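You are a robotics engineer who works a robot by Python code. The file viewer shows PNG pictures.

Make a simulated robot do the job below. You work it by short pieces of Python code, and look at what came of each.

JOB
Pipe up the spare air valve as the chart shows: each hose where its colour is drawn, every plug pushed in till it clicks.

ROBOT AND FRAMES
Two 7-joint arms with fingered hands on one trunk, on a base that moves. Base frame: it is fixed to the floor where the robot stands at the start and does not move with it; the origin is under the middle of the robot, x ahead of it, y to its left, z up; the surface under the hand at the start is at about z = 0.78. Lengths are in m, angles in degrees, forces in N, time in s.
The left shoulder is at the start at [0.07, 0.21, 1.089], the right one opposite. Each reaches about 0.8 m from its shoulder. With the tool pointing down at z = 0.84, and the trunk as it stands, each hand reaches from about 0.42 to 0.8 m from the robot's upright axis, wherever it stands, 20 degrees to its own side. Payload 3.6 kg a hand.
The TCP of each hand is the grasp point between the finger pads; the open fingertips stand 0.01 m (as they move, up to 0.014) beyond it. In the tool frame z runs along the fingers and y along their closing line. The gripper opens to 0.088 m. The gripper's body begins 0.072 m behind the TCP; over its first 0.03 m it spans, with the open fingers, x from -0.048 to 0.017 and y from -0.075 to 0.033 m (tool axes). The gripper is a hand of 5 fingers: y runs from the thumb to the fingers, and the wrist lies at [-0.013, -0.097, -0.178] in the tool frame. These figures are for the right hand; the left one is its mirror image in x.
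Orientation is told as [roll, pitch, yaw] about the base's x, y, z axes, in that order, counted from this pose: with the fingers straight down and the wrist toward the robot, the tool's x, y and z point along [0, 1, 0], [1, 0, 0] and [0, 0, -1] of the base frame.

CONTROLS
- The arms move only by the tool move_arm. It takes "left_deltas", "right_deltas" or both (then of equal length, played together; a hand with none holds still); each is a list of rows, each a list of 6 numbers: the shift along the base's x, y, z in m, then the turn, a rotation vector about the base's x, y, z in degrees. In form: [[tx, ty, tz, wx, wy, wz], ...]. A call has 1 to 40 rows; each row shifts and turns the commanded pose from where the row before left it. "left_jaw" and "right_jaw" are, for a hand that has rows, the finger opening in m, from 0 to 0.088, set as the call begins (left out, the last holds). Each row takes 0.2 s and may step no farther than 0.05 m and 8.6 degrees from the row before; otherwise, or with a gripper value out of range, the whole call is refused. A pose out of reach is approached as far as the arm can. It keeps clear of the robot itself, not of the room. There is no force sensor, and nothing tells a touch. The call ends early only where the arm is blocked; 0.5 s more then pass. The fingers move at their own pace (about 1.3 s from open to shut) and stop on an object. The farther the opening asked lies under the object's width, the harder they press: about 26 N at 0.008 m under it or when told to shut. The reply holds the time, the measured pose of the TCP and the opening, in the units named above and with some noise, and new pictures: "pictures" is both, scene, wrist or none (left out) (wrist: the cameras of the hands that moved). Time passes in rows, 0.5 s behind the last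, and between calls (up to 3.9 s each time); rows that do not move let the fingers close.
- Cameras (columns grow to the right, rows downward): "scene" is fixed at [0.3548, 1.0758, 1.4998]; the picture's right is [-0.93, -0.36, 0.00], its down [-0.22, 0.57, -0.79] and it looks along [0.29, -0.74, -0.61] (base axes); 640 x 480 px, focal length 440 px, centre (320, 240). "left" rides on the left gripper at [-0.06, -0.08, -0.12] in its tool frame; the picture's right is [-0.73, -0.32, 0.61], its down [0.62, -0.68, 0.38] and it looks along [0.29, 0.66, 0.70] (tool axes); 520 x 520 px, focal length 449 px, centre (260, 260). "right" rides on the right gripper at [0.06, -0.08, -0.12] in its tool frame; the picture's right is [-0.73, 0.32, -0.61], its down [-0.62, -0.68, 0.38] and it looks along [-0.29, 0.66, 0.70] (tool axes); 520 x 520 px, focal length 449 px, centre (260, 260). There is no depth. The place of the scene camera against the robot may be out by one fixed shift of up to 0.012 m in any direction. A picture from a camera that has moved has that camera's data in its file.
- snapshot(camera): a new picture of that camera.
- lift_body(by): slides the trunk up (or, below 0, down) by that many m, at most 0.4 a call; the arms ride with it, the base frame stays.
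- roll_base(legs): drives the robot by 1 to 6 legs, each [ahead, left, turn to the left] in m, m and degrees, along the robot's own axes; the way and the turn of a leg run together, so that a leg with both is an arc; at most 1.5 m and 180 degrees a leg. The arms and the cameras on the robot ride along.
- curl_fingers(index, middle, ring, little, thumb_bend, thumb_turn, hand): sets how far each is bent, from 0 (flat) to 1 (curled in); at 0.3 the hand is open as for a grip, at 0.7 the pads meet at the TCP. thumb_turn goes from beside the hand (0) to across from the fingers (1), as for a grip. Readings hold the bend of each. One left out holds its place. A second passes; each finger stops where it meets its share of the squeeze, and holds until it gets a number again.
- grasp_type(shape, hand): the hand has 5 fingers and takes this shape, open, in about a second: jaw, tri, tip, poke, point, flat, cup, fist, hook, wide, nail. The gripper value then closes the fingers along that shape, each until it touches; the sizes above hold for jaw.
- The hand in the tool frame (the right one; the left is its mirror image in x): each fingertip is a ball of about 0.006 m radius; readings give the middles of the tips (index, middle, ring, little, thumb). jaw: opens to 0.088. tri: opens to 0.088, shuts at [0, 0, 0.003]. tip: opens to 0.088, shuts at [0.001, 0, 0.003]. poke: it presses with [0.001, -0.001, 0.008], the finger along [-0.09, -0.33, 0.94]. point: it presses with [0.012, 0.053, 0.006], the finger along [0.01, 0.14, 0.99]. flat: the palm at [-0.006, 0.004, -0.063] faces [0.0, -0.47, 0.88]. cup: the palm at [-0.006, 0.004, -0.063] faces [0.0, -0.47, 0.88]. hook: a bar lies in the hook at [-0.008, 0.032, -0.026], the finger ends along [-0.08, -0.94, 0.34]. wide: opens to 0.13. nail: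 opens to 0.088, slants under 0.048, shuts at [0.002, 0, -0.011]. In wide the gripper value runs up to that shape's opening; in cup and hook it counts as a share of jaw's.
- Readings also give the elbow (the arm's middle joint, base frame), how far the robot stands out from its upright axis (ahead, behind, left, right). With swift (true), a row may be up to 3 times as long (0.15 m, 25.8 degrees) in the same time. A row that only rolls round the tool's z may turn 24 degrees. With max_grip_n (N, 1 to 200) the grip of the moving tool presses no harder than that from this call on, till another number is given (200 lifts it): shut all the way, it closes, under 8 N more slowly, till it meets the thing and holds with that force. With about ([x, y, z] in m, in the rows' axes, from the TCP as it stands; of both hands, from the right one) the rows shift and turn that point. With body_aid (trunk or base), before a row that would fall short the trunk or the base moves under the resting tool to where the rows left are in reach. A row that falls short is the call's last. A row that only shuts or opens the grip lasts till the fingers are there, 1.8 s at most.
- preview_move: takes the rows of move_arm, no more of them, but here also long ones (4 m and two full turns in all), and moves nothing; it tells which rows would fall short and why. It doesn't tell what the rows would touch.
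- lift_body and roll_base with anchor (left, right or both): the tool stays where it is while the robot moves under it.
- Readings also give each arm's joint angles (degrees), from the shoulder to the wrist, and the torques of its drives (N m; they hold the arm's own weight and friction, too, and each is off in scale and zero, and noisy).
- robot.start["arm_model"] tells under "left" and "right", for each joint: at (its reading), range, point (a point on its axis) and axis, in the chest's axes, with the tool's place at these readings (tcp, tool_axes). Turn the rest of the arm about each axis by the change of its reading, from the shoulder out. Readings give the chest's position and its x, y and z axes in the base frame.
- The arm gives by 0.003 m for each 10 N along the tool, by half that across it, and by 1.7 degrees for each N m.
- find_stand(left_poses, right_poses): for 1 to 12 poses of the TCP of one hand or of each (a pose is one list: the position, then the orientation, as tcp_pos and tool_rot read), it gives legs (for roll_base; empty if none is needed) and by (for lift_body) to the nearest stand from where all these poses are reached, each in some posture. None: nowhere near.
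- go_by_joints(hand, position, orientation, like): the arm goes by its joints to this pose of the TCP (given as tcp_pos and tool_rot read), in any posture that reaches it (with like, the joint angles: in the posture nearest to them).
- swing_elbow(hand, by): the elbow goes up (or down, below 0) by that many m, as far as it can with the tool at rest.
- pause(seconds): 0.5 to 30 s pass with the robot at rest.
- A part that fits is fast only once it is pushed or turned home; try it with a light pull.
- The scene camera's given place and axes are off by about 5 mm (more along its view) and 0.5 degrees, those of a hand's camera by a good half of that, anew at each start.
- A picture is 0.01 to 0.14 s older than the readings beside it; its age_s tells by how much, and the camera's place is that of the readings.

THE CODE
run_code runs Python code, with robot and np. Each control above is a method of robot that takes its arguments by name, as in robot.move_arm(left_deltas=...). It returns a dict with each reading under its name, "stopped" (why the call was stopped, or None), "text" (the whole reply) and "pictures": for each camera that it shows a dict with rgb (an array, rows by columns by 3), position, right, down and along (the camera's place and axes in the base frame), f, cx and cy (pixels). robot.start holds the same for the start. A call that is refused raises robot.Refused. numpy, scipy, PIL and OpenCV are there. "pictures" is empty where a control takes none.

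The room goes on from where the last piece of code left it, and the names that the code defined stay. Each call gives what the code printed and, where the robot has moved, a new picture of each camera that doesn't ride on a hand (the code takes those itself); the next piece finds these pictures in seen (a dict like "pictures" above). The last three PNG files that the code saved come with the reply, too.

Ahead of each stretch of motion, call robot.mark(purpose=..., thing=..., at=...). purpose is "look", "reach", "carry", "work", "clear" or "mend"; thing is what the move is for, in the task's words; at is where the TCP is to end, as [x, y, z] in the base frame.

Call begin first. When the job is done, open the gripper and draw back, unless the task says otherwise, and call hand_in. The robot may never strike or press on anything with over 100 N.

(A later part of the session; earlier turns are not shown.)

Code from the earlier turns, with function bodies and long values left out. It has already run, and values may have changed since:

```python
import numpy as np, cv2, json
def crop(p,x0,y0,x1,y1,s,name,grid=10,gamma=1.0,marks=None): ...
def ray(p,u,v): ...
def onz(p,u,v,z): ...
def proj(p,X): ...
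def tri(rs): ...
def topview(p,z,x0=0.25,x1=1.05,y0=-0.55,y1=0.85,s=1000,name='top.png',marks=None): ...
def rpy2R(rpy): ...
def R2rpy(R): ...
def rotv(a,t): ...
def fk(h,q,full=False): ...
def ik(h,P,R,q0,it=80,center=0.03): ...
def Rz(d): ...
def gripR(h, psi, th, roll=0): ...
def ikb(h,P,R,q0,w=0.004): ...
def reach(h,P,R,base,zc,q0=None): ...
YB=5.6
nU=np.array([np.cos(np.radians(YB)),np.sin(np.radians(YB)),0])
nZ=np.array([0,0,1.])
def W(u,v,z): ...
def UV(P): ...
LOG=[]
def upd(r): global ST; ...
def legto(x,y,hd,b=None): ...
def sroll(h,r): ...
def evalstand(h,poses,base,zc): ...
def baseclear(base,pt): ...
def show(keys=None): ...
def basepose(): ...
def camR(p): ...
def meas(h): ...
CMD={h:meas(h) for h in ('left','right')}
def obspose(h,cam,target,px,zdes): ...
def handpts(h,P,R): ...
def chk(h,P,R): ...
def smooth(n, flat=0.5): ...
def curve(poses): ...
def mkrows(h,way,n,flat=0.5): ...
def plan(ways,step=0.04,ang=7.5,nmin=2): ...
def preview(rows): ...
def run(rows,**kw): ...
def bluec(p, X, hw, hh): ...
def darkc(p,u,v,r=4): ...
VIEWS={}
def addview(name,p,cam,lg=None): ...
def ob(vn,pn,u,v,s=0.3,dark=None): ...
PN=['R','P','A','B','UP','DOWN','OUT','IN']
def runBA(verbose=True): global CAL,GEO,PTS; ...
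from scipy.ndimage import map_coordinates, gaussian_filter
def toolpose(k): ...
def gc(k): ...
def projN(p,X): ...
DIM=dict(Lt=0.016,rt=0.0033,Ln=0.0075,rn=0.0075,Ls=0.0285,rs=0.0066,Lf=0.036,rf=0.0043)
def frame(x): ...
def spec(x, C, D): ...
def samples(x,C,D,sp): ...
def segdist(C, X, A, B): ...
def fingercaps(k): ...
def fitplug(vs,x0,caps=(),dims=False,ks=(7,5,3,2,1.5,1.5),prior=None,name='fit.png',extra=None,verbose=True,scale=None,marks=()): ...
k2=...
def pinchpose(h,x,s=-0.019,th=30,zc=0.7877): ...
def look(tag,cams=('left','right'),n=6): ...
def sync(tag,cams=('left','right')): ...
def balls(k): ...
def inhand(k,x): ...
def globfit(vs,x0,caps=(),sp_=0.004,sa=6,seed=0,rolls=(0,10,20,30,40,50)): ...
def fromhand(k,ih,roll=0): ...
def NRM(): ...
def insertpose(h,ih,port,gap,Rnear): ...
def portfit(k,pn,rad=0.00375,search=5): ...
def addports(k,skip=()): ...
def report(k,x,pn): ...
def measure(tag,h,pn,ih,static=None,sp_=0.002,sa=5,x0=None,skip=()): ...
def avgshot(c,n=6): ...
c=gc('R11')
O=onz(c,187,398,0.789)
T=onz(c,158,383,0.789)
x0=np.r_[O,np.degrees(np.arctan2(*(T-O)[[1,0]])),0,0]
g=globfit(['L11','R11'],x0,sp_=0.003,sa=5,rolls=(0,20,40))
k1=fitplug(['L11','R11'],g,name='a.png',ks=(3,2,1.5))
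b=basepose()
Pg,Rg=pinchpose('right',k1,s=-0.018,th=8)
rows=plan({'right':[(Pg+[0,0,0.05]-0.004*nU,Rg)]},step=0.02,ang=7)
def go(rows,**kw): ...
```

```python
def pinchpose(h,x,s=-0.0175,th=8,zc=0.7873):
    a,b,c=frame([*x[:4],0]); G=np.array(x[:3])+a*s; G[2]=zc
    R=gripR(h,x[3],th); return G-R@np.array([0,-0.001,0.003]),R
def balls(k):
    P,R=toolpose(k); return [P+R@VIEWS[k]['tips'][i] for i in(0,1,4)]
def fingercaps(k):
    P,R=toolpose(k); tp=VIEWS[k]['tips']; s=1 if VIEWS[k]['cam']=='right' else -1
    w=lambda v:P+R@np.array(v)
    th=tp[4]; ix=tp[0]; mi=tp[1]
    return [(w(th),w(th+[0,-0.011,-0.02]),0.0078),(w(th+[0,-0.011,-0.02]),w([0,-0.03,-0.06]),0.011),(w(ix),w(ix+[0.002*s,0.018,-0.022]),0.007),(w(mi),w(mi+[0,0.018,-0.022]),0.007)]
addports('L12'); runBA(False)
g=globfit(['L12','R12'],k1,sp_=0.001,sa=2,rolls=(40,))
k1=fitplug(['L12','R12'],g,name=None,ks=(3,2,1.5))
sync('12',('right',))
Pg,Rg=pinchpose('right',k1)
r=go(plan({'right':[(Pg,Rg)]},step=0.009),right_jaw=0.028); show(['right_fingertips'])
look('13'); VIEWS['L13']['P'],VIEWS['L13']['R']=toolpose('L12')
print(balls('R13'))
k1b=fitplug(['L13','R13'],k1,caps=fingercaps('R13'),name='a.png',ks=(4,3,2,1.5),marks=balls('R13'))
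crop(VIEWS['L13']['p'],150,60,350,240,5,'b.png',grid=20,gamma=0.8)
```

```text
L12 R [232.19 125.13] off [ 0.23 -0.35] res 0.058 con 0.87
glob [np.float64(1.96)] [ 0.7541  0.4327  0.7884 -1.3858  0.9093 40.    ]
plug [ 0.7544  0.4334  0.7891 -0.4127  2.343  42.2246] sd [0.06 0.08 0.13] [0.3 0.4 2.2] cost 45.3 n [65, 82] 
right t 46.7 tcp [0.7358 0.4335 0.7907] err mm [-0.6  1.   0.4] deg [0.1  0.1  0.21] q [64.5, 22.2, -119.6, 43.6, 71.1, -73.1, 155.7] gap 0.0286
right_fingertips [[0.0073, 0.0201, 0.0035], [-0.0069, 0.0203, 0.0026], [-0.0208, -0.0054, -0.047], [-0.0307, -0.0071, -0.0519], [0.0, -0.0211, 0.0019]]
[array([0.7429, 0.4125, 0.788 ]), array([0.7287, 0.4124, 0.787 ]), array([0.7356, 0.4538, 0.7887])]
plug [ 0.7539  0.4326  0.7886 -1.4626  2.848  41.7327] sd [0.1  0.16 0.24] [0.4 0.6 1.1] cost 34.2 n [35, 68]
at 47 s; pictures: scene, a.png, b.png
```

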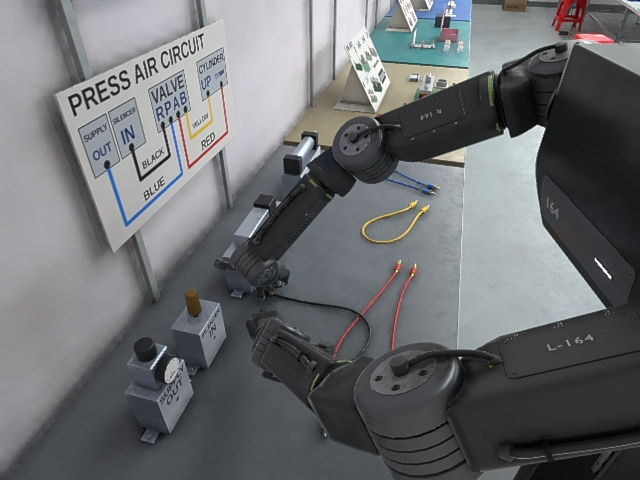

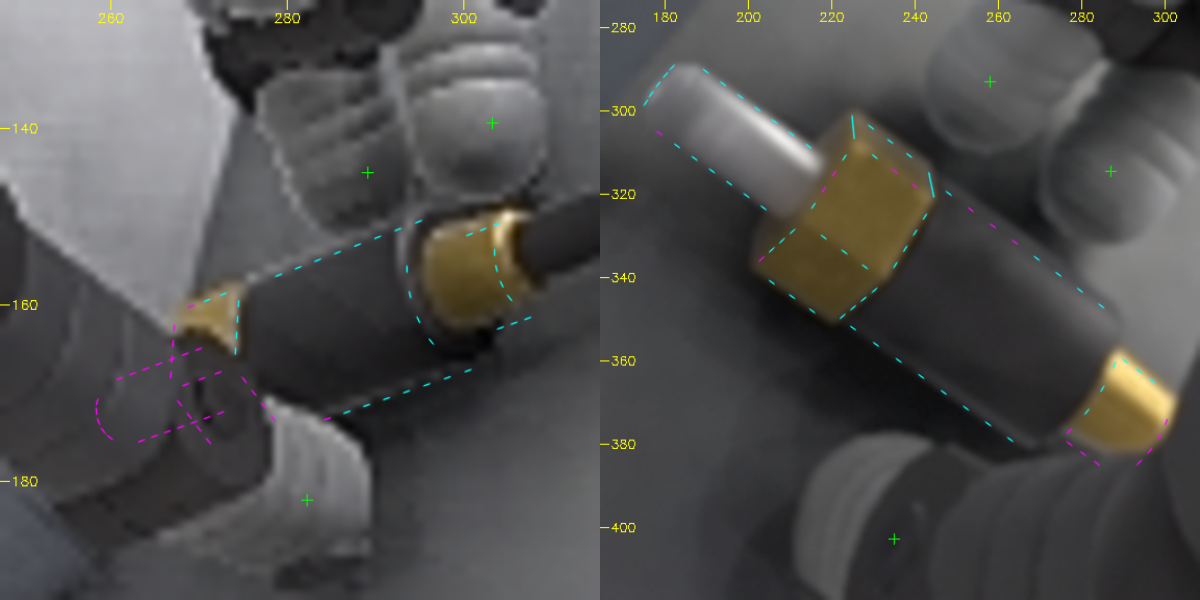

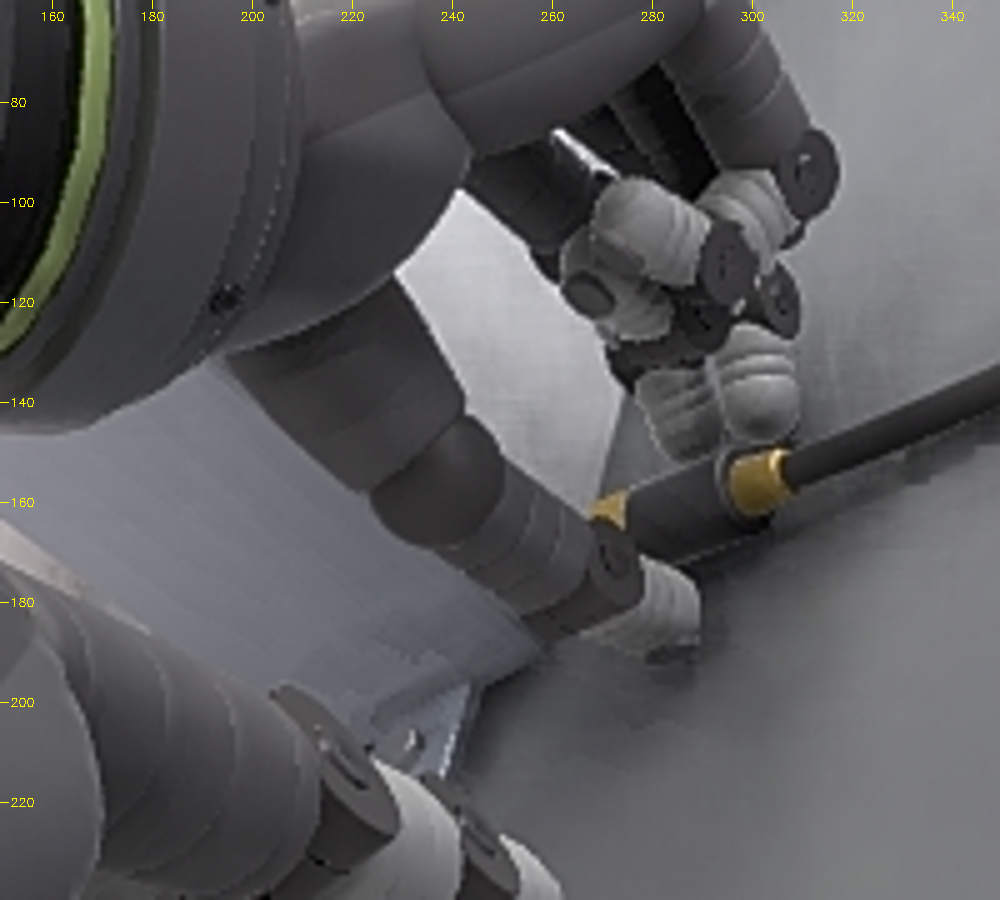

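```python
a=frame(k1b)[0]
r=run({'right':[[0.0006*a[0],0.0006*a[1],0,0,0,0]]},right_jaw=0.0,max_grip_n=18); show(['right_fingertips','right_bend'])
def report(k,x,pn):
    n=NRM(); e1=np.array([-n[1],n[0],0]); a=frame(x)[0]; tip=x[:3]+a*DIM['Lt']-PTS[pn]; ih=inhand(k,x)
    tp=VIEWS[k]['tips']; txt=''
    for i in(0,1,4):
        s=(tp[i]-ih[0])@ih[1]; off=ih[0]+s*ih[1]-tp[i]; txt+=f' [s {s*1e3:.1f} dy {off[1]*1e3:.1f} out {off[2]*1e3:.1f}]'
    print(f'tip in {tip@n*1e3:.2f} left {tip@e1*1e3:.2f} up {tip[2]*1e3:.2f} mm; yaw {x[3]-GEO[1]:.1f} pitch {x[4]:.1f};',txt,'inhand',(ih[0]*1e3).round(1),ih[1].round(3))
    return ih
k1c,IH=measure('14','right','R',None,static='L12',x0=k1b,skip=PN)
```

```text
right t 48.6 tcp [0.7363 0.4334 0.7907] err mm [-0.7  0.9  0.4] deg [0.2  0.1  0.21] q [64.5, 22.1, -119.6, 43.3, 71.1, -73.0, 155.5] gap 0.0106
right_fingertips [[0.0076, 0.0096, 0.0028], [-0.0061, 0.01, 0.0033], [-0.0211, -0.0058, -0.051], [-0.0303, -0.0061, -0.0556], [0.0001, -0.0113, 0.002]]
right_bend [0.67, 0.67, 0.99, 1.0, 0.64, 1.0]
glob [np.float64(1.69), np.float64(1.68), np.float64(1.66)] [0.7531 0.4336 0.7867 1.0484 0.0922 0.    ]
plug [ 0.753   0.4338  0.7868  1.2716  0.4441 10.0468] sd [0.11 0.19 0.29] [0.4 0.7 4.7] cost 24.9 n [26, 40] 
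tip in -4.03 left 25.69 up -39.28 mm; yaw -4.0 pitch 0.4;  [s -9.6 dy -10.6 out 2.0] [s -23.1 dy -10.7 out -0.3] [s -16.6 dy 10.5 out 1.9] inhand [16.6 -1.3  6. ] [ 0.991 -0.026  0.13 ]
at 49 s; pictures: scene, a.png
```

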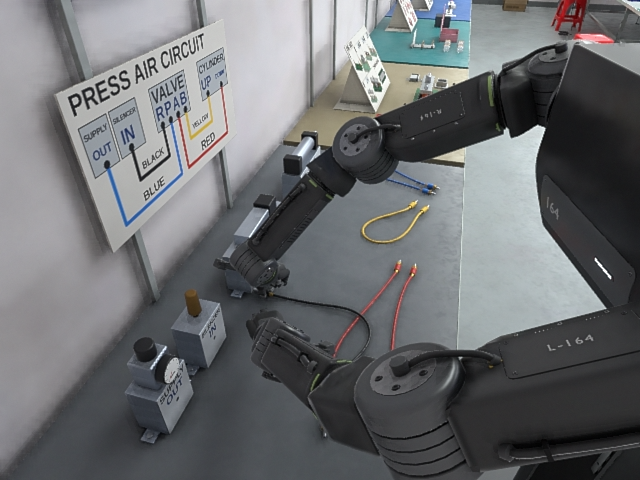

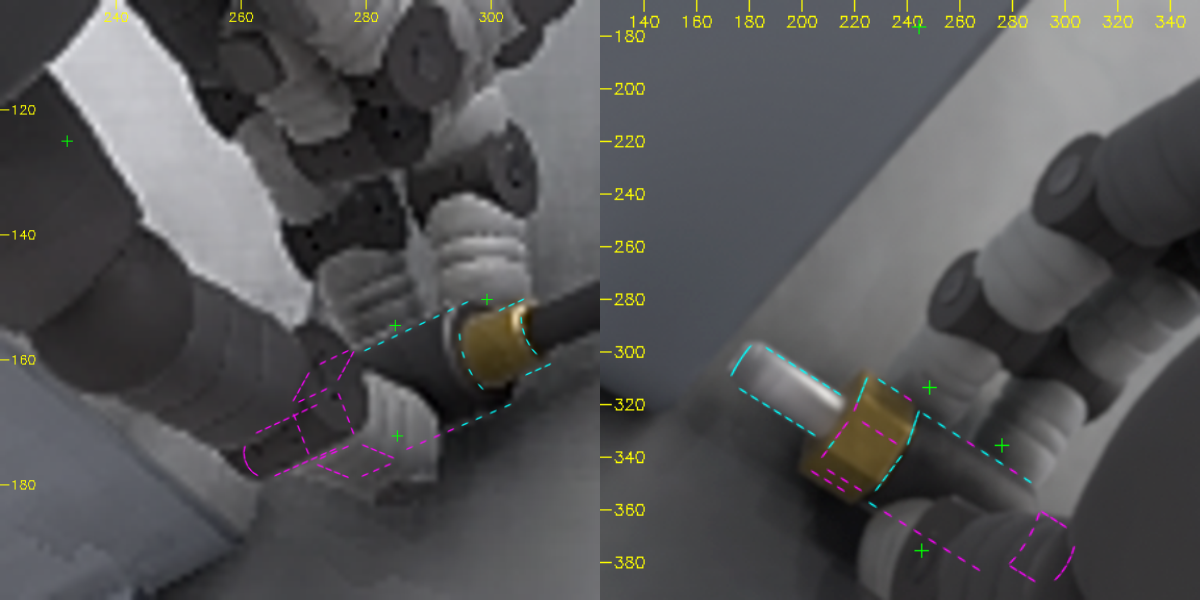

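```python
IH=(np.array([0.0172,-0.001,0.0048]),np.array([0.99,0,0.139]))
Pi,Ri=insertpose('right',IH,'R',0.025,gripR('right',YB,8,30))
robot.mark(purpose='carry',thing='black hose plug to valve port R',at=list(map(float,Pi)))
P,R=CMD['right']
r=go(plan({'right':[(P+[0,0,0.015]-0.006*nU,R),(Pi,Ri)]},step=0.015,ang=6)); show(['right_fingertips'])
k1d,IH=measure('15','right','R',IH,static='L12')
crop(VIEWS['R15']['p'],0,0,520,520,2,'b.png',grid=40,gamma=0.8)
```

```text
right t 51.0 tcp [0.7168 0.4017 0.8272] err mm [-0.3  0.1 -0.5] deg [0.09 0.09 0.14] q [71.0, 52.9, -114.8, 77.3, 73.2, -50.0, 149.2] gap 0.0094
right_fingertips [[0.0059, 0.0095, 0.0027], [-0.0075, 0.009, 0.0032], [-0.0215, -0.0044, -0.0545], [-0.0311, -0.0051, -0.0589], [0.0001, -0.0108, 0.002]]
R15 R [109.5  254.97] off [-2.2   1.28] res 0.05 con 0.44
R15 P [215.   110.62] off [-1.43  0.35] res 0.048 con 0.47
L15 R [232.24 125.2 ] off [0.06 0.05] res 0.059 con 0.86
glob [np.float64(2.11), np.float64(2.08), np.float64(2.07)] [ 0.7336  0.4067  0.8247  5.8282 -1.6685  0.    ]
plug [ 0.7334  0.4067  0.8246  5.6279 -0.8915  4.3921] sd [0.05 0.05 0.08] [0.3 0.3 1.3] cost 35.2 n [66, 56] 
tip in -26.04 left 1.48 up -1.72 mm; yaw 0.3 pitch -0.9;  [s -11.2 dy -11.4 out 1.7] [s -24.4 dy -10.9 out -0.8] [s -17.2 dy 8.9 out 1.5] inhand [16.8 -1.8  6.2] [0.988 0.005 0.153]
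at 51 s; pictures: scene, a.png, b.png
```

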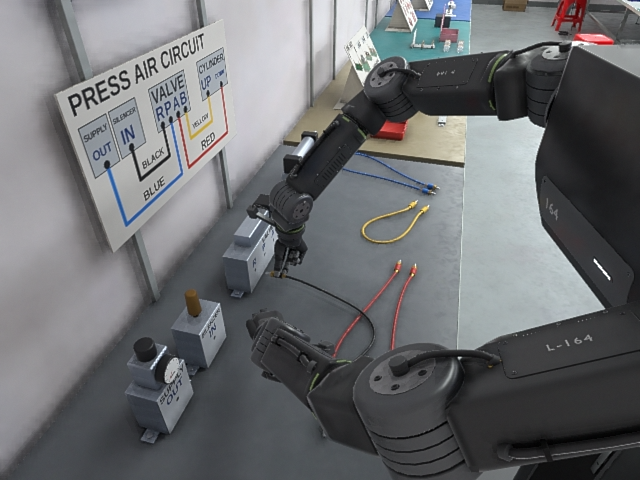

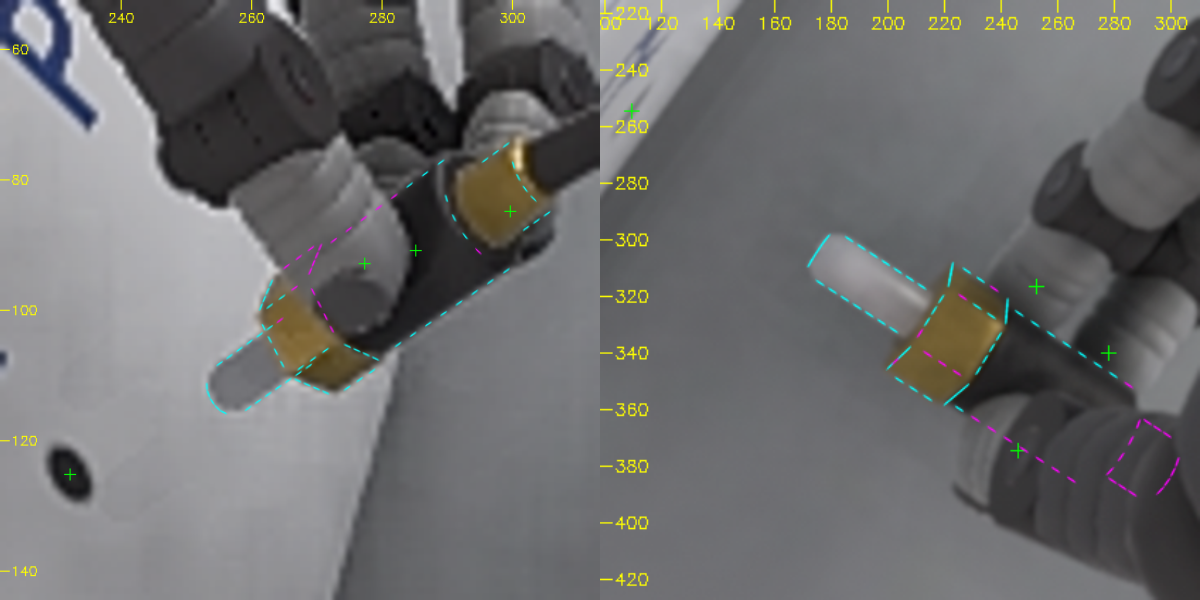

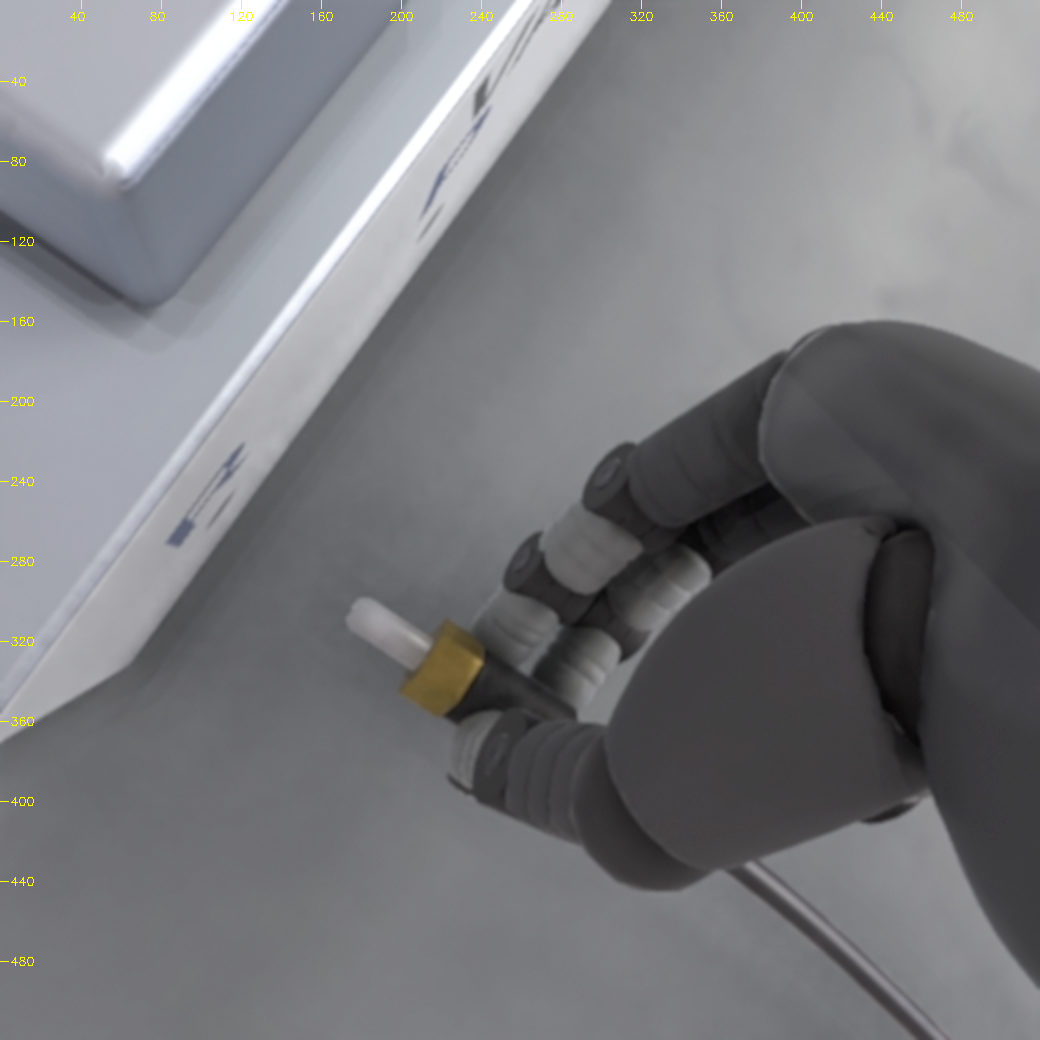

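```python
sync('15',('right',))
Pi,Ri=insertpose('right',IH,'R',0.003,CMD['right'][1])
robot.mark(purpose='work',thing='push black hose plug into valve port R',at=list(map(float,Pi+0.017*NRM())))
r=go(plan({'right':[(Pi,Ri)]},step=0.009,nmin=4)); show(['right_fingertips'])
k1e,IH=measure('16','right','R',IH,static='L12',sp_=0.0012,sa=3)
crop(VIEWS['R16']['p'],0,0,520,520,2,'b.png',grid=40,gamma=0.8)
```

```text
right t 53.1 tcp [0.7395 0.4041 0.8291] err mm [0.1 1.7 0.9] deg [-0.1  -0.11 -0.31] q [70.3, 50.3, -113.2, 71.1, 75.8, -50.0, 145.5] gap 0.0091
right_fingertips [[0.0064, 0.0083, 0.0022], [-0.0075, 0.009, 0.0032], [-0.0215, -0.0044, -0.0545], [-0.0311, -0.0051, -0.0589], [-0.0003, -0.0109, 0.0016]]
glob [np.float64(1.95), np.float64(1.93), np.float64(1.92)] [0.7561 0.4094 0.826  8.0837 1.1652 0.    ]
plug [0.7561 0.4095 0.8261 7.7815 1.1934 5.3716] sd [0.06 0.07 0.1 ] [0.2 0.3 1.3] cost 39.5 n [66, 59] 
tip in -3.26 left 2.63 up 0.25 mm; yaw 2.5 pitch 1.2;  [s -10.8 dy -9.9 out 3.7] [s -24.4 dy -10.0 out 0.6] [s -16.7 dy 9.6 out 3.4] inhand [16.  -2.1  7.7] [ 0.986 -0.046  0.16 ]
at 53 s; pictures: scene, a.png, b.png
```

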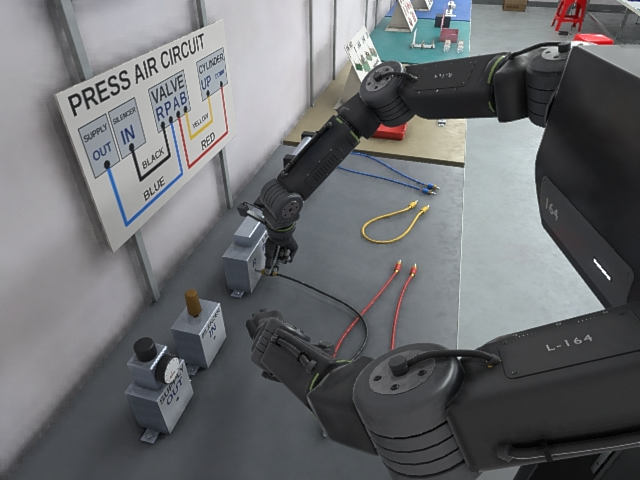

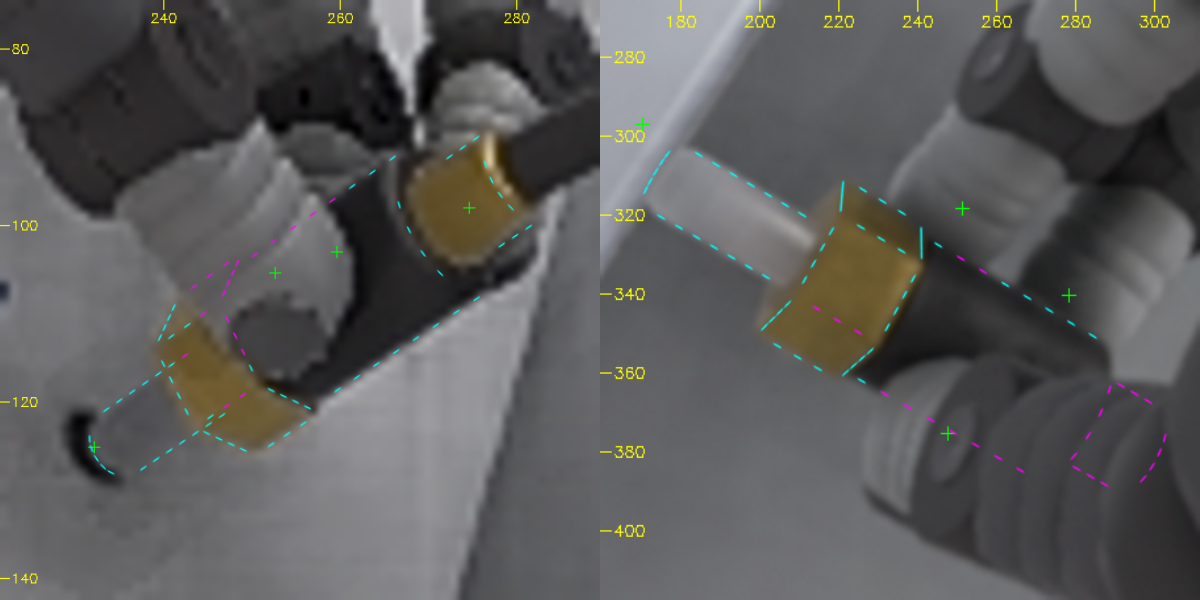

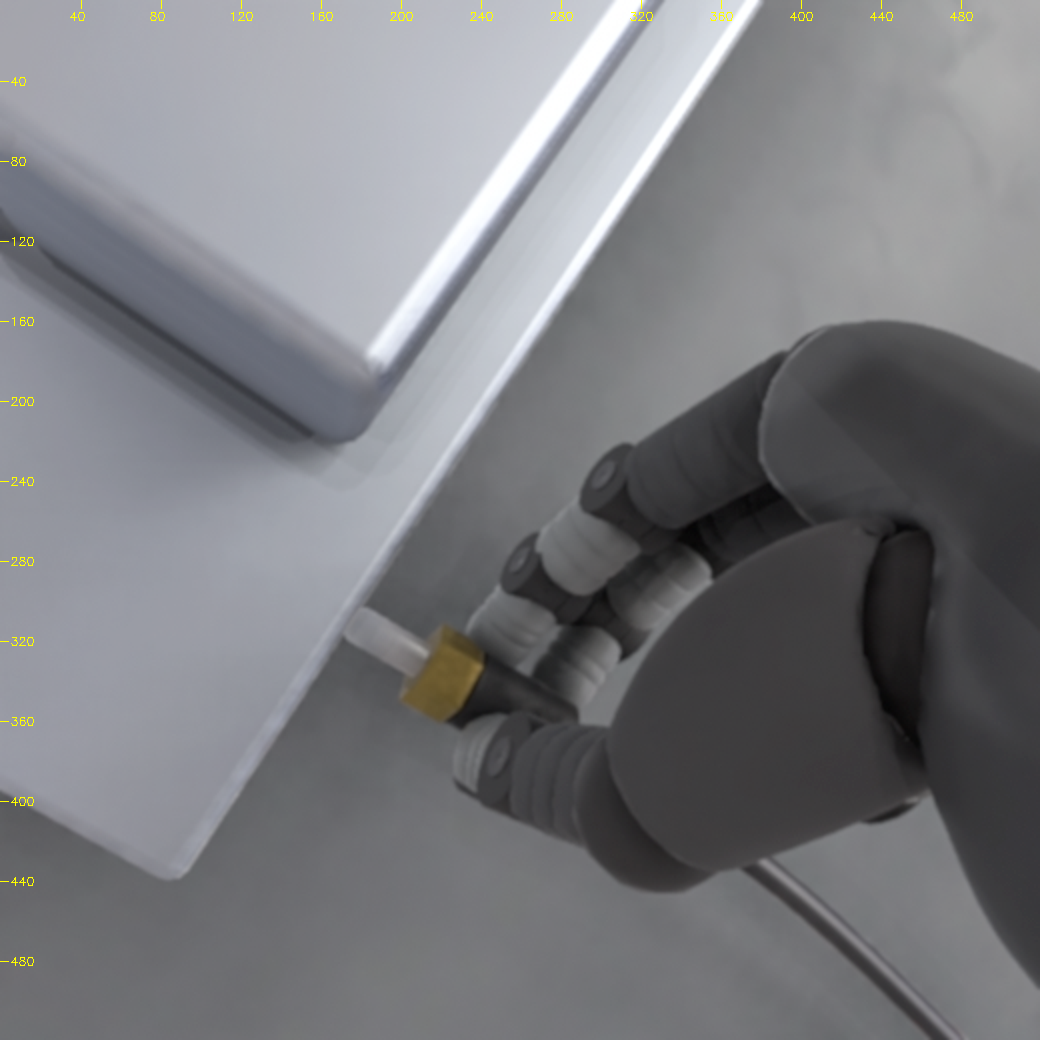

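```python
def FM(): 
    n=NRM(); return np.stack([n,[-n[1],n[0],0],nZ],1)
def edgeoff(k,A,B,out,rho=0.0015,search=7,N=14):
    # A-B: sharp box edge; out: two outward face normals. Gives the shift of the silhouette (m, outward positive) and its direction
    c=gc(k); C=c['position']; im=gaussian_filter(c['rgb'].astype(float).mean(2),0.6); t=(B-A)/np.linalg.norm(B-A); res=[]
    for s in np.linspace(0,1,N):
        X=A+(B-A)*s-rho*(out[0]+out[1]); nn=np.cross(t,X-C); nn/=np.linalg.norm(nn)
        if nn@(out[0]+out[1])<0: nn=-nn
        X=X+rho*nn; U=projN(c,[X,X+nn*1e-3]); 
        if U[0].min()<8 or U[0].max()>511: continue
        d=U[1]-U[0]; px=np.linalg.norm(d); ss=np.arange(-search,search+.01,.25); Q=U[0]+np.outer(ss,d/px)
        g=-np.gradient(map_coordinates(im,[Q[:,1],Q[:,0]],order=3,mode='nearest'),ss); g=np.abs(g); j=g.argmax()
        res.append((ss[j]/px,g[j]))
    return np.array(res),nn
F=FM(); print({k:(F.T@(PTS[k]-PTS['R'])*1e3).round(1) for k in('va_lt','va_lb','va_rt','B')})
for k in('R15','R16'):
    O=PTS['R']; print(k,'cam',F.T@(gc(k)['position']-O))
    if k=='R16':
        r_,nn=edgeoff(k,O+F@[0,0.03,0.055],O+F@[0,-0.06,0.055],[-F[:,0],nZ]); print(' front',r_[:,0].round(2),F.T@nn)
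        r_,nn=edgeoff(k,O+F@[0.003,0.035,0.055],O+F@[0.02,0.035,0.055],[F[:,1],nZ]); print(' left',r_[:,0].round(2),F.T@nn)
    else:
        r_,nn=edgeoff(k,O+F@[0,0.035,-0.035],O+F@[0,0.035,0.01],[F[:,1],-F[:,0]]); print(' left vertical',r_[:,0].round(2),F.T@nn)
for k in('R8','R10'):
    r_,nn=edgeoff(k,O+F@[0,0.035,-0.035],O+F@[0,0.035,0.03],[F[:,1],-F[:,0]]); print(k,' left vertical',r_[:,0].round(2),F.T@nn)
print(toolpose('R16')[0]-CMD['right'][0], VIEWS['R16']['p']['position']-VIEWS['R15']['p']['position'])
```

```text
{'va_lt': array([ 0. , 33.9, 55.2]), 'va_lb': array([  0. ,  33.9, -43.5]), 'va_rt': array([  -0. , -214.2,   55.2]), 'B': array([   0. , -180.2,    0. ])}
R15 cam [-0.0121  0.0048  0.1482]
 left vertical [-0.56 -0.55 -0.54 -0.53 -0.51 -0.5  -0.57 -0.56 -0.55 -0.61 -0.6  -0.58 -0.57 -0.62] [-0.9037  0.4283  0.    ]
R16 cam [0.0087 0.0046 0.1513]
 front [-0.5  -0.51 -0.47 -0.47 -1.23 -1.19 -1.15 -1.11 -1.07 -0.97 -0.93 -0.82 -0.83 -0.79] [-0.9973  0.      0.0735]
 left [-0.47 -0.47 -0.47 -0.51 -0.47 -0.46 -0.46 -0.46 -0.46 -0.5  -0.46 -0.5 ] [0.     0.9591 0.2831]
R8  left vertical [-0.49 -0.47 -0.46 -0.45 -0.43 -0.5  -0.49 -0.47 -0.53 -0.51 -0.49  1.28 -0.78  1.74] [-0.6292  0.7772  0.    ]
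R10  left vertical [-0.6  -0.58 -0.47 -0.46 -0.53 -0.52 -0.58 -0.49 -0.47 -0.53 -0.58  1.97 -0.81  1.43] [-0.6165  0.7873  0.    ]
[0.0002 0.0011 0.0012] [0.0211 0.0005 0.0027]
at 53 s; pictures: none, as the robot has not moved
```

```python
sync('16',('right',))
Pi,Ri=insertpose('right',IH,'R',0.001,CMD['right'][1])
r=go(plan({'right':[(Pi,Ri)]},step=0.003,nmin=3)); show(['right_fingertips'])
k1f,IH=measure('17','right','R',IH,static='L12',sp_=0.0012,sa=3,skip=PN)
def edgecheck(k,pn,vl):
    O=PTS[pn]; F=FM()
    r_,nn=edgeoff(k,O+F@[0,0.03,0.055],O+F@[0,-0.03,0.055],[-F[:,0],nZ]); print(' front',r_[:,0].round(2))
    r_,nn=edgeoff(k,O+F@[0.003,vl,0.055],O+F@[0.03,vl,0.055],[np.sign(vl)*F[:,1],nZ]); print(' side',r_[:,0].round(2))
edgecheck('R17','R',0.0345)
```

```text
right t 54.3 tcp [0.7406 0.4022 0.8296] err mm [-1.2 -0.3 -0.2] deg [0.4  0.19 0.5 ] q [70.1, 50.0, -112.4, 69.9, 78.0, -51.1, 145.1] gap 0.0091
right_fingertips [[0.0064, 0.0083, 0.0022], [-0.0075, 0.009, 0.0032], [-0.0215, -0.0044, -0.0545], [-0.0311, -0.0051, -0.0589], [-0.0003, -0.0109, 0.0016]]
glob [np.float64(1.92), np.float64(1.9), np.float64(1.9)] [ 0.7564  0.4072  0.8263  6.6082 -0.1609  0.    ]
plug [ 0.7562  0.4073  0.8264  6.0168 -0.1567  6.6555] sd [0.08 0.05 0.1 ] [0.2 0.3 1.5] cost 36.9 n [62, 55] 
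tip in -3.28 left 0.07 up 0.22 mm; yaw 0.7 pitch -0.2;  [s -10.6 dy -9.8 out 4.0] [s -24.2 dy -9.9 out 0.8] [s -16.4 dy 9.6 out 3.7] inhand [15.7 -2.1  7.9] [ 0.986 -0.049  0.161]
 front [-0.2  -0.2  -0.21 -0.26 -0.21 -0.26 -0.27 -1.51 -0.92 -0.77 -0.83 -0.89 -0.84 -0.79]
 side [0.3  0.3  0.29 0.29 0.29 0.29 0.29 0.29]
at 54 s; pictures: scene, a.png
```

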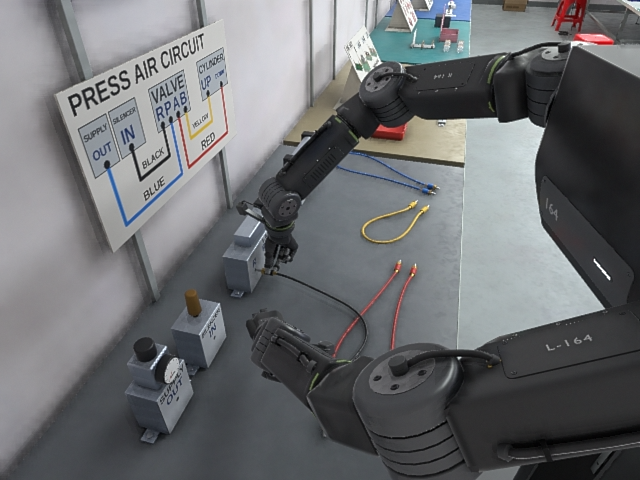

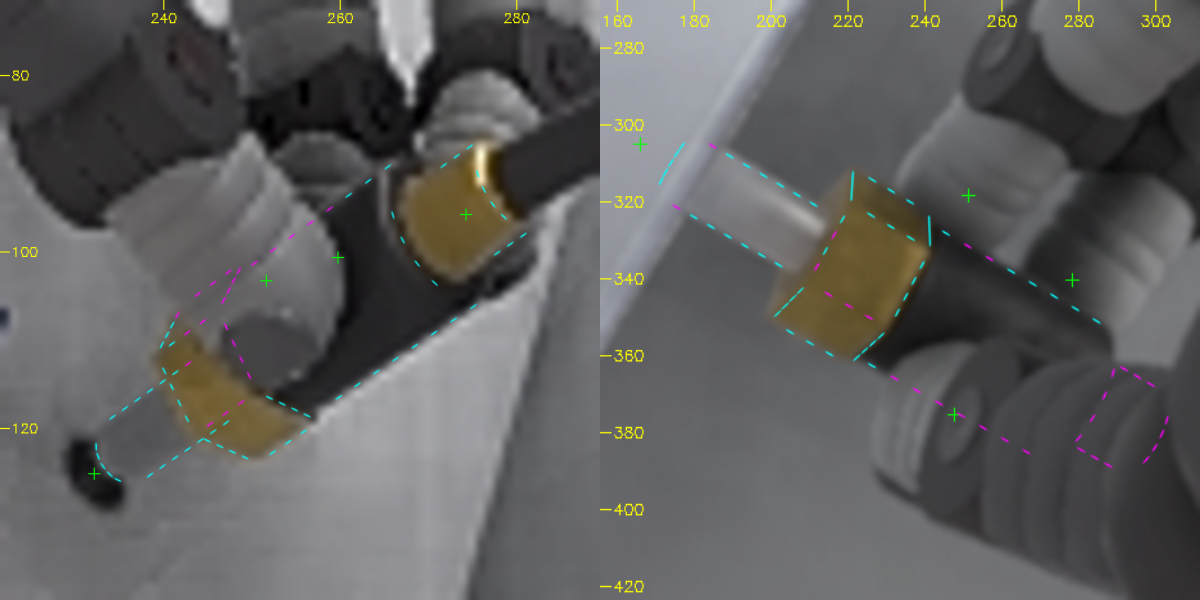

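```python
def push(h,d,n=3,lat=0,up=0,**kw):
    F=FM(); v=F@np.array([d,lat,up]); s=np.diff(np.r_[0,smooth(n)])
    return run({h:[list(map(float,np.r_[v*t,0,0,0])) for t in s]},**kw)
r=push('right',0.009,4); show(['right_fingertips','right_joint torques'])
k1g,IH=measure('18','right','R',IH,static='L12',sp_=0.0012,sa=3,skip=PN)
```

```text
right t 55.3 tcp [0.7472 0.4026 0.8289] err mm [-3.5 -0.7 -0.9] deg [-0.09  0.17  0.2 ] q [69.7, 48.5, -111.8, 66.8, 79.2, -51.7, 143.5] gap 0.0092
right_fingertips [[0.0064, 0.0083, 0.0022], [-0.0075, 0.009, 0.0032], [-0.0215, -0.0044, -0.0545], [-0.0311, -0.0051, -0.0589], [-0.0003, -0.0109, 0.0016]]
right_joint torques [14.44, 2.71, 5.02, -2.98, -0.58, 0.73, 0.12]
glob [np.float64(1.75), np.float64(1.69), np.float64(1.68)] [ 0.7636  0.4079  0.8256  7.2094 -0.5     0.    ]
plug [ 0.7635  0.4081  0.8257  6.7691 -1.0376  5.0808] sd [0.08 0.08 0.16] [0.3 0.4 1.4] cost 32.1 n [63, 40] 
tip in 4.04 left 0.39 up -0.70 mm; yaw 1.5 pitch -1.0;  [s -10.4 dy -10.6 out 3.2] [s -23.9 dy -10.5 out -0.3] [s -16.0 dy 8.9 out 2.7] inhand [15.4 -2.9  7.3] [ 0.981 -0.058  0.184]
at 55 s; pictures: scene, a.png
```

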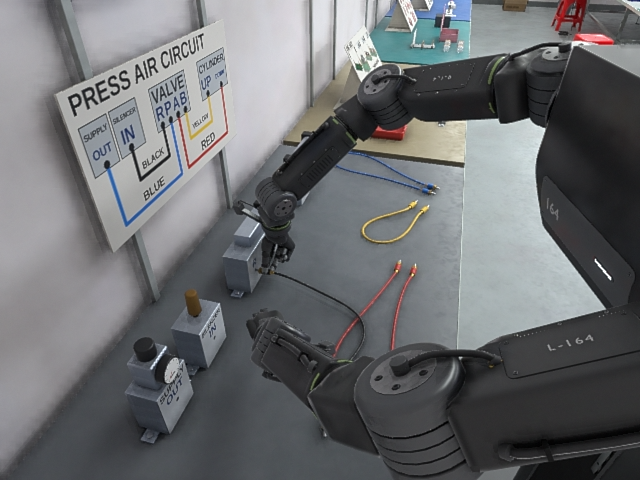

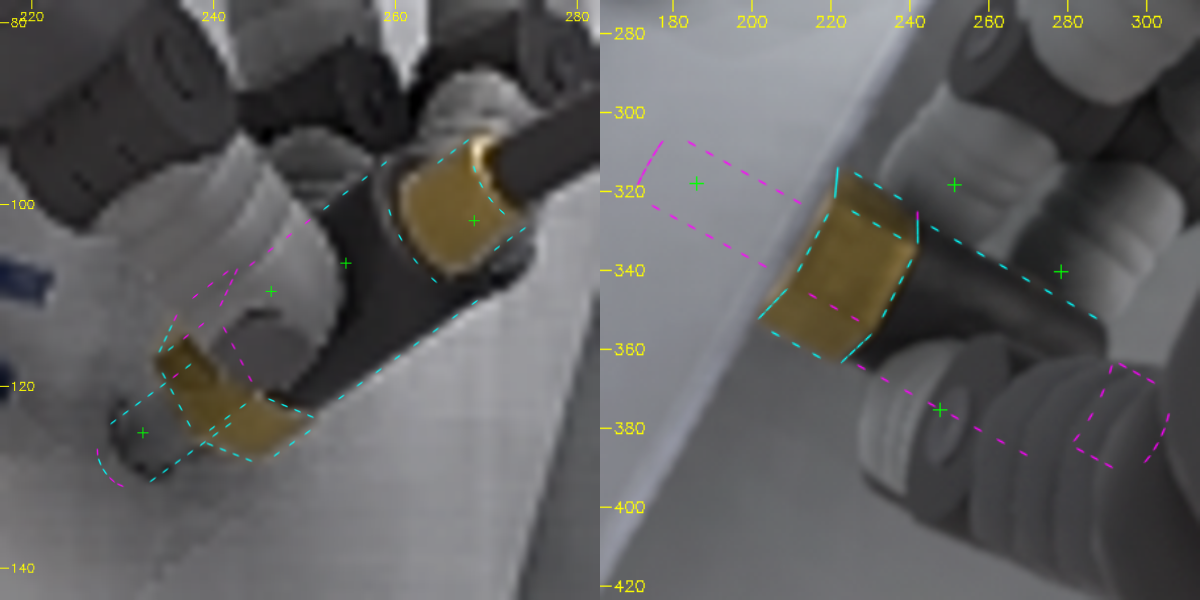

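```python
def force(h,l1,l0):
    q=l1[h+'_joint angles']; p,r,pts,axs=fk(h,q,True); C=np.array(l1['chest axes']).T
    J=np.cross(axs,p-pts)  # 7x3
    dt=np.array(l1[h+'_joint torques'])-np.array(l0[h+'_joint torques']); w=1/np.array([1,1,.6,.6,.15,.15,.1])
    f=np.linalg.lstsq(J*w[:,None],dt*w,rcond=None)[0]
    return FM().T@(C@f)
for l in LOG[-5:]: print(l['time_s'],l['right_joint torques'],l['right_tcp_pos'],force('right',l,LOG[-3]).round(1))
crop(VIEWS['L18']['p'],130,0,350,200,5,'b.png',grid=20,gamma=0.8)
crop(avgshot('scene'),200,160,340,310,6,'c.png',grid=20,gamma=0.7)
```

```text
48.6 [12.94, 2.39, 1.28, -1.73, -0.21, -0.11, 0.05] [0.7363, 0.4334, 0.7907] [-0.9 -0.3  1.6]
51.0 [10.73, 3.69, 3.24, -1.53, -0.13, 0.1, 0.06] [0.7168, 0.4017, 0.8272] [-0.4  0.3 -0.6]
53.1 [11.41, 3.93, 3.22, -1.36, -0.3, 0.12, 0.05] [0.7395, 0.4041, 0.8291] [0. 0. 0.]
54.3 [12.17, 3.65, 2.92, -1.03, -0.27, -0.02, 0.09] [0.7406, 0.4022, 0.8296] [-1.  -0.2  1.4]
55.3 [14.44, 2.71, 5.02, -2.98, -0.58, 0.73, 0.12] [0.7472, 0.4026, 0.8289] [3.7 0.6 2.7]
at 55 s; pictures: b.png, c.png
```

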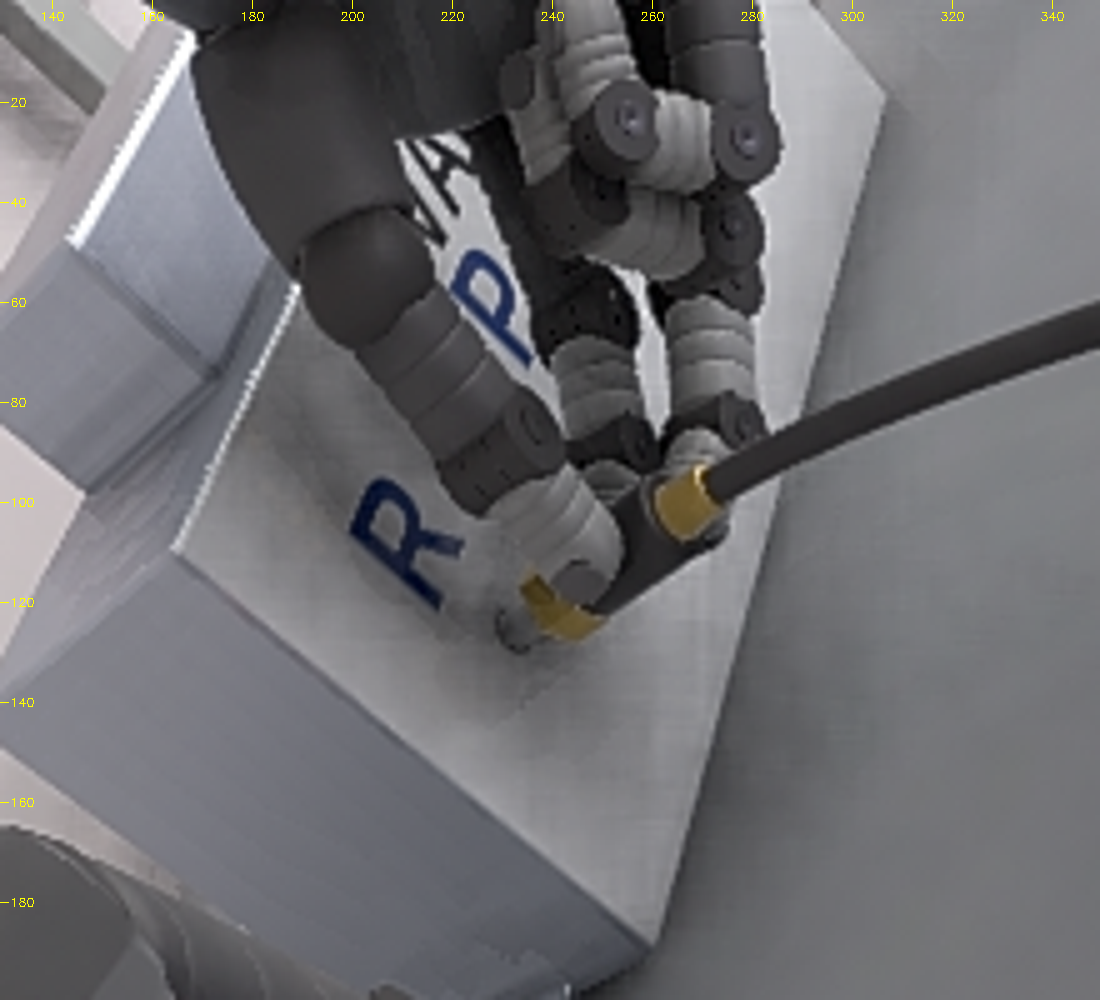

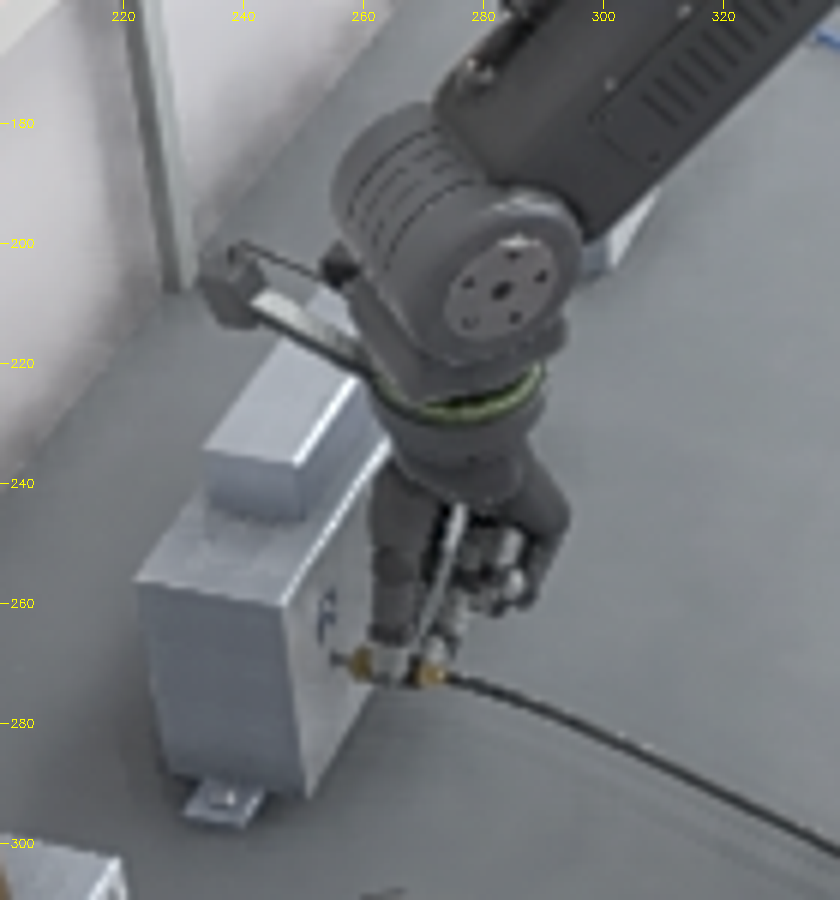

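```python
F0=LOG[-3]
r=push('right',0.010,4); show(['right_fingertips','right_joint torques']); print('force',force('right',LOG[-1],F0).round(1))
k1h,IH=measure('19','right','R',IH,static='L12',sp_=0.0015,sa=3,skip=PN)
crop(VIEWS['L19']['p'],130,0,350,200,5,'b.png',grid=20,gamma=0.8)
```

```text
right t 56.5 tcp [0.7556 0.4014 0.8286] err mm [-5.1 -2.8 -1.2] deg [-0.3   0.33 -0.2 ] q [69.1, 46.9, -110.9, 63.1, 81.0, -52.2, 140.7] gap 0.0082
right_fingertips [[0.0064, 0.0083, 0.0022], [-0.0075, 0.009, 0.0032], [-0.0215, -0.0044, -0.0545], [-0.0311, -0.0051, -0.0589], [-0.0036, -0.0107, 0.002]]
right_joint torques [17.98, 1.9, 6.44, -3.94, -1.2, 2.17, 0.35]
force [12.4  2.2  0.3]
glob [np.float64(1.01), np.float64(1.0), np.float64(0.99)] [ 0.7687  0.4087  0.8264  9.0329  2.368  40.    ]
plug [ 0.7682  0.4091  0.8262 10.0686  2.6331 43.0819] sd [0.12 0.21 0.18] [0.6 0.5 3.6] cost 38.8 n [63, 15] 
tip in 8.76 left 1.70 up 0.75 mm; yaw 4.8 pitch 2.6;  [s -8.3 dy -11.6 out 3.9] [s -21.8 dy -10.3 out 0.8] [s -15.4 dy 8.4 out 3.0] inhand [12.2 -4.5  7.3] [ 0.977 -0.145  0.155]
at 57 s; pictures: scene, a.png, b.png
```

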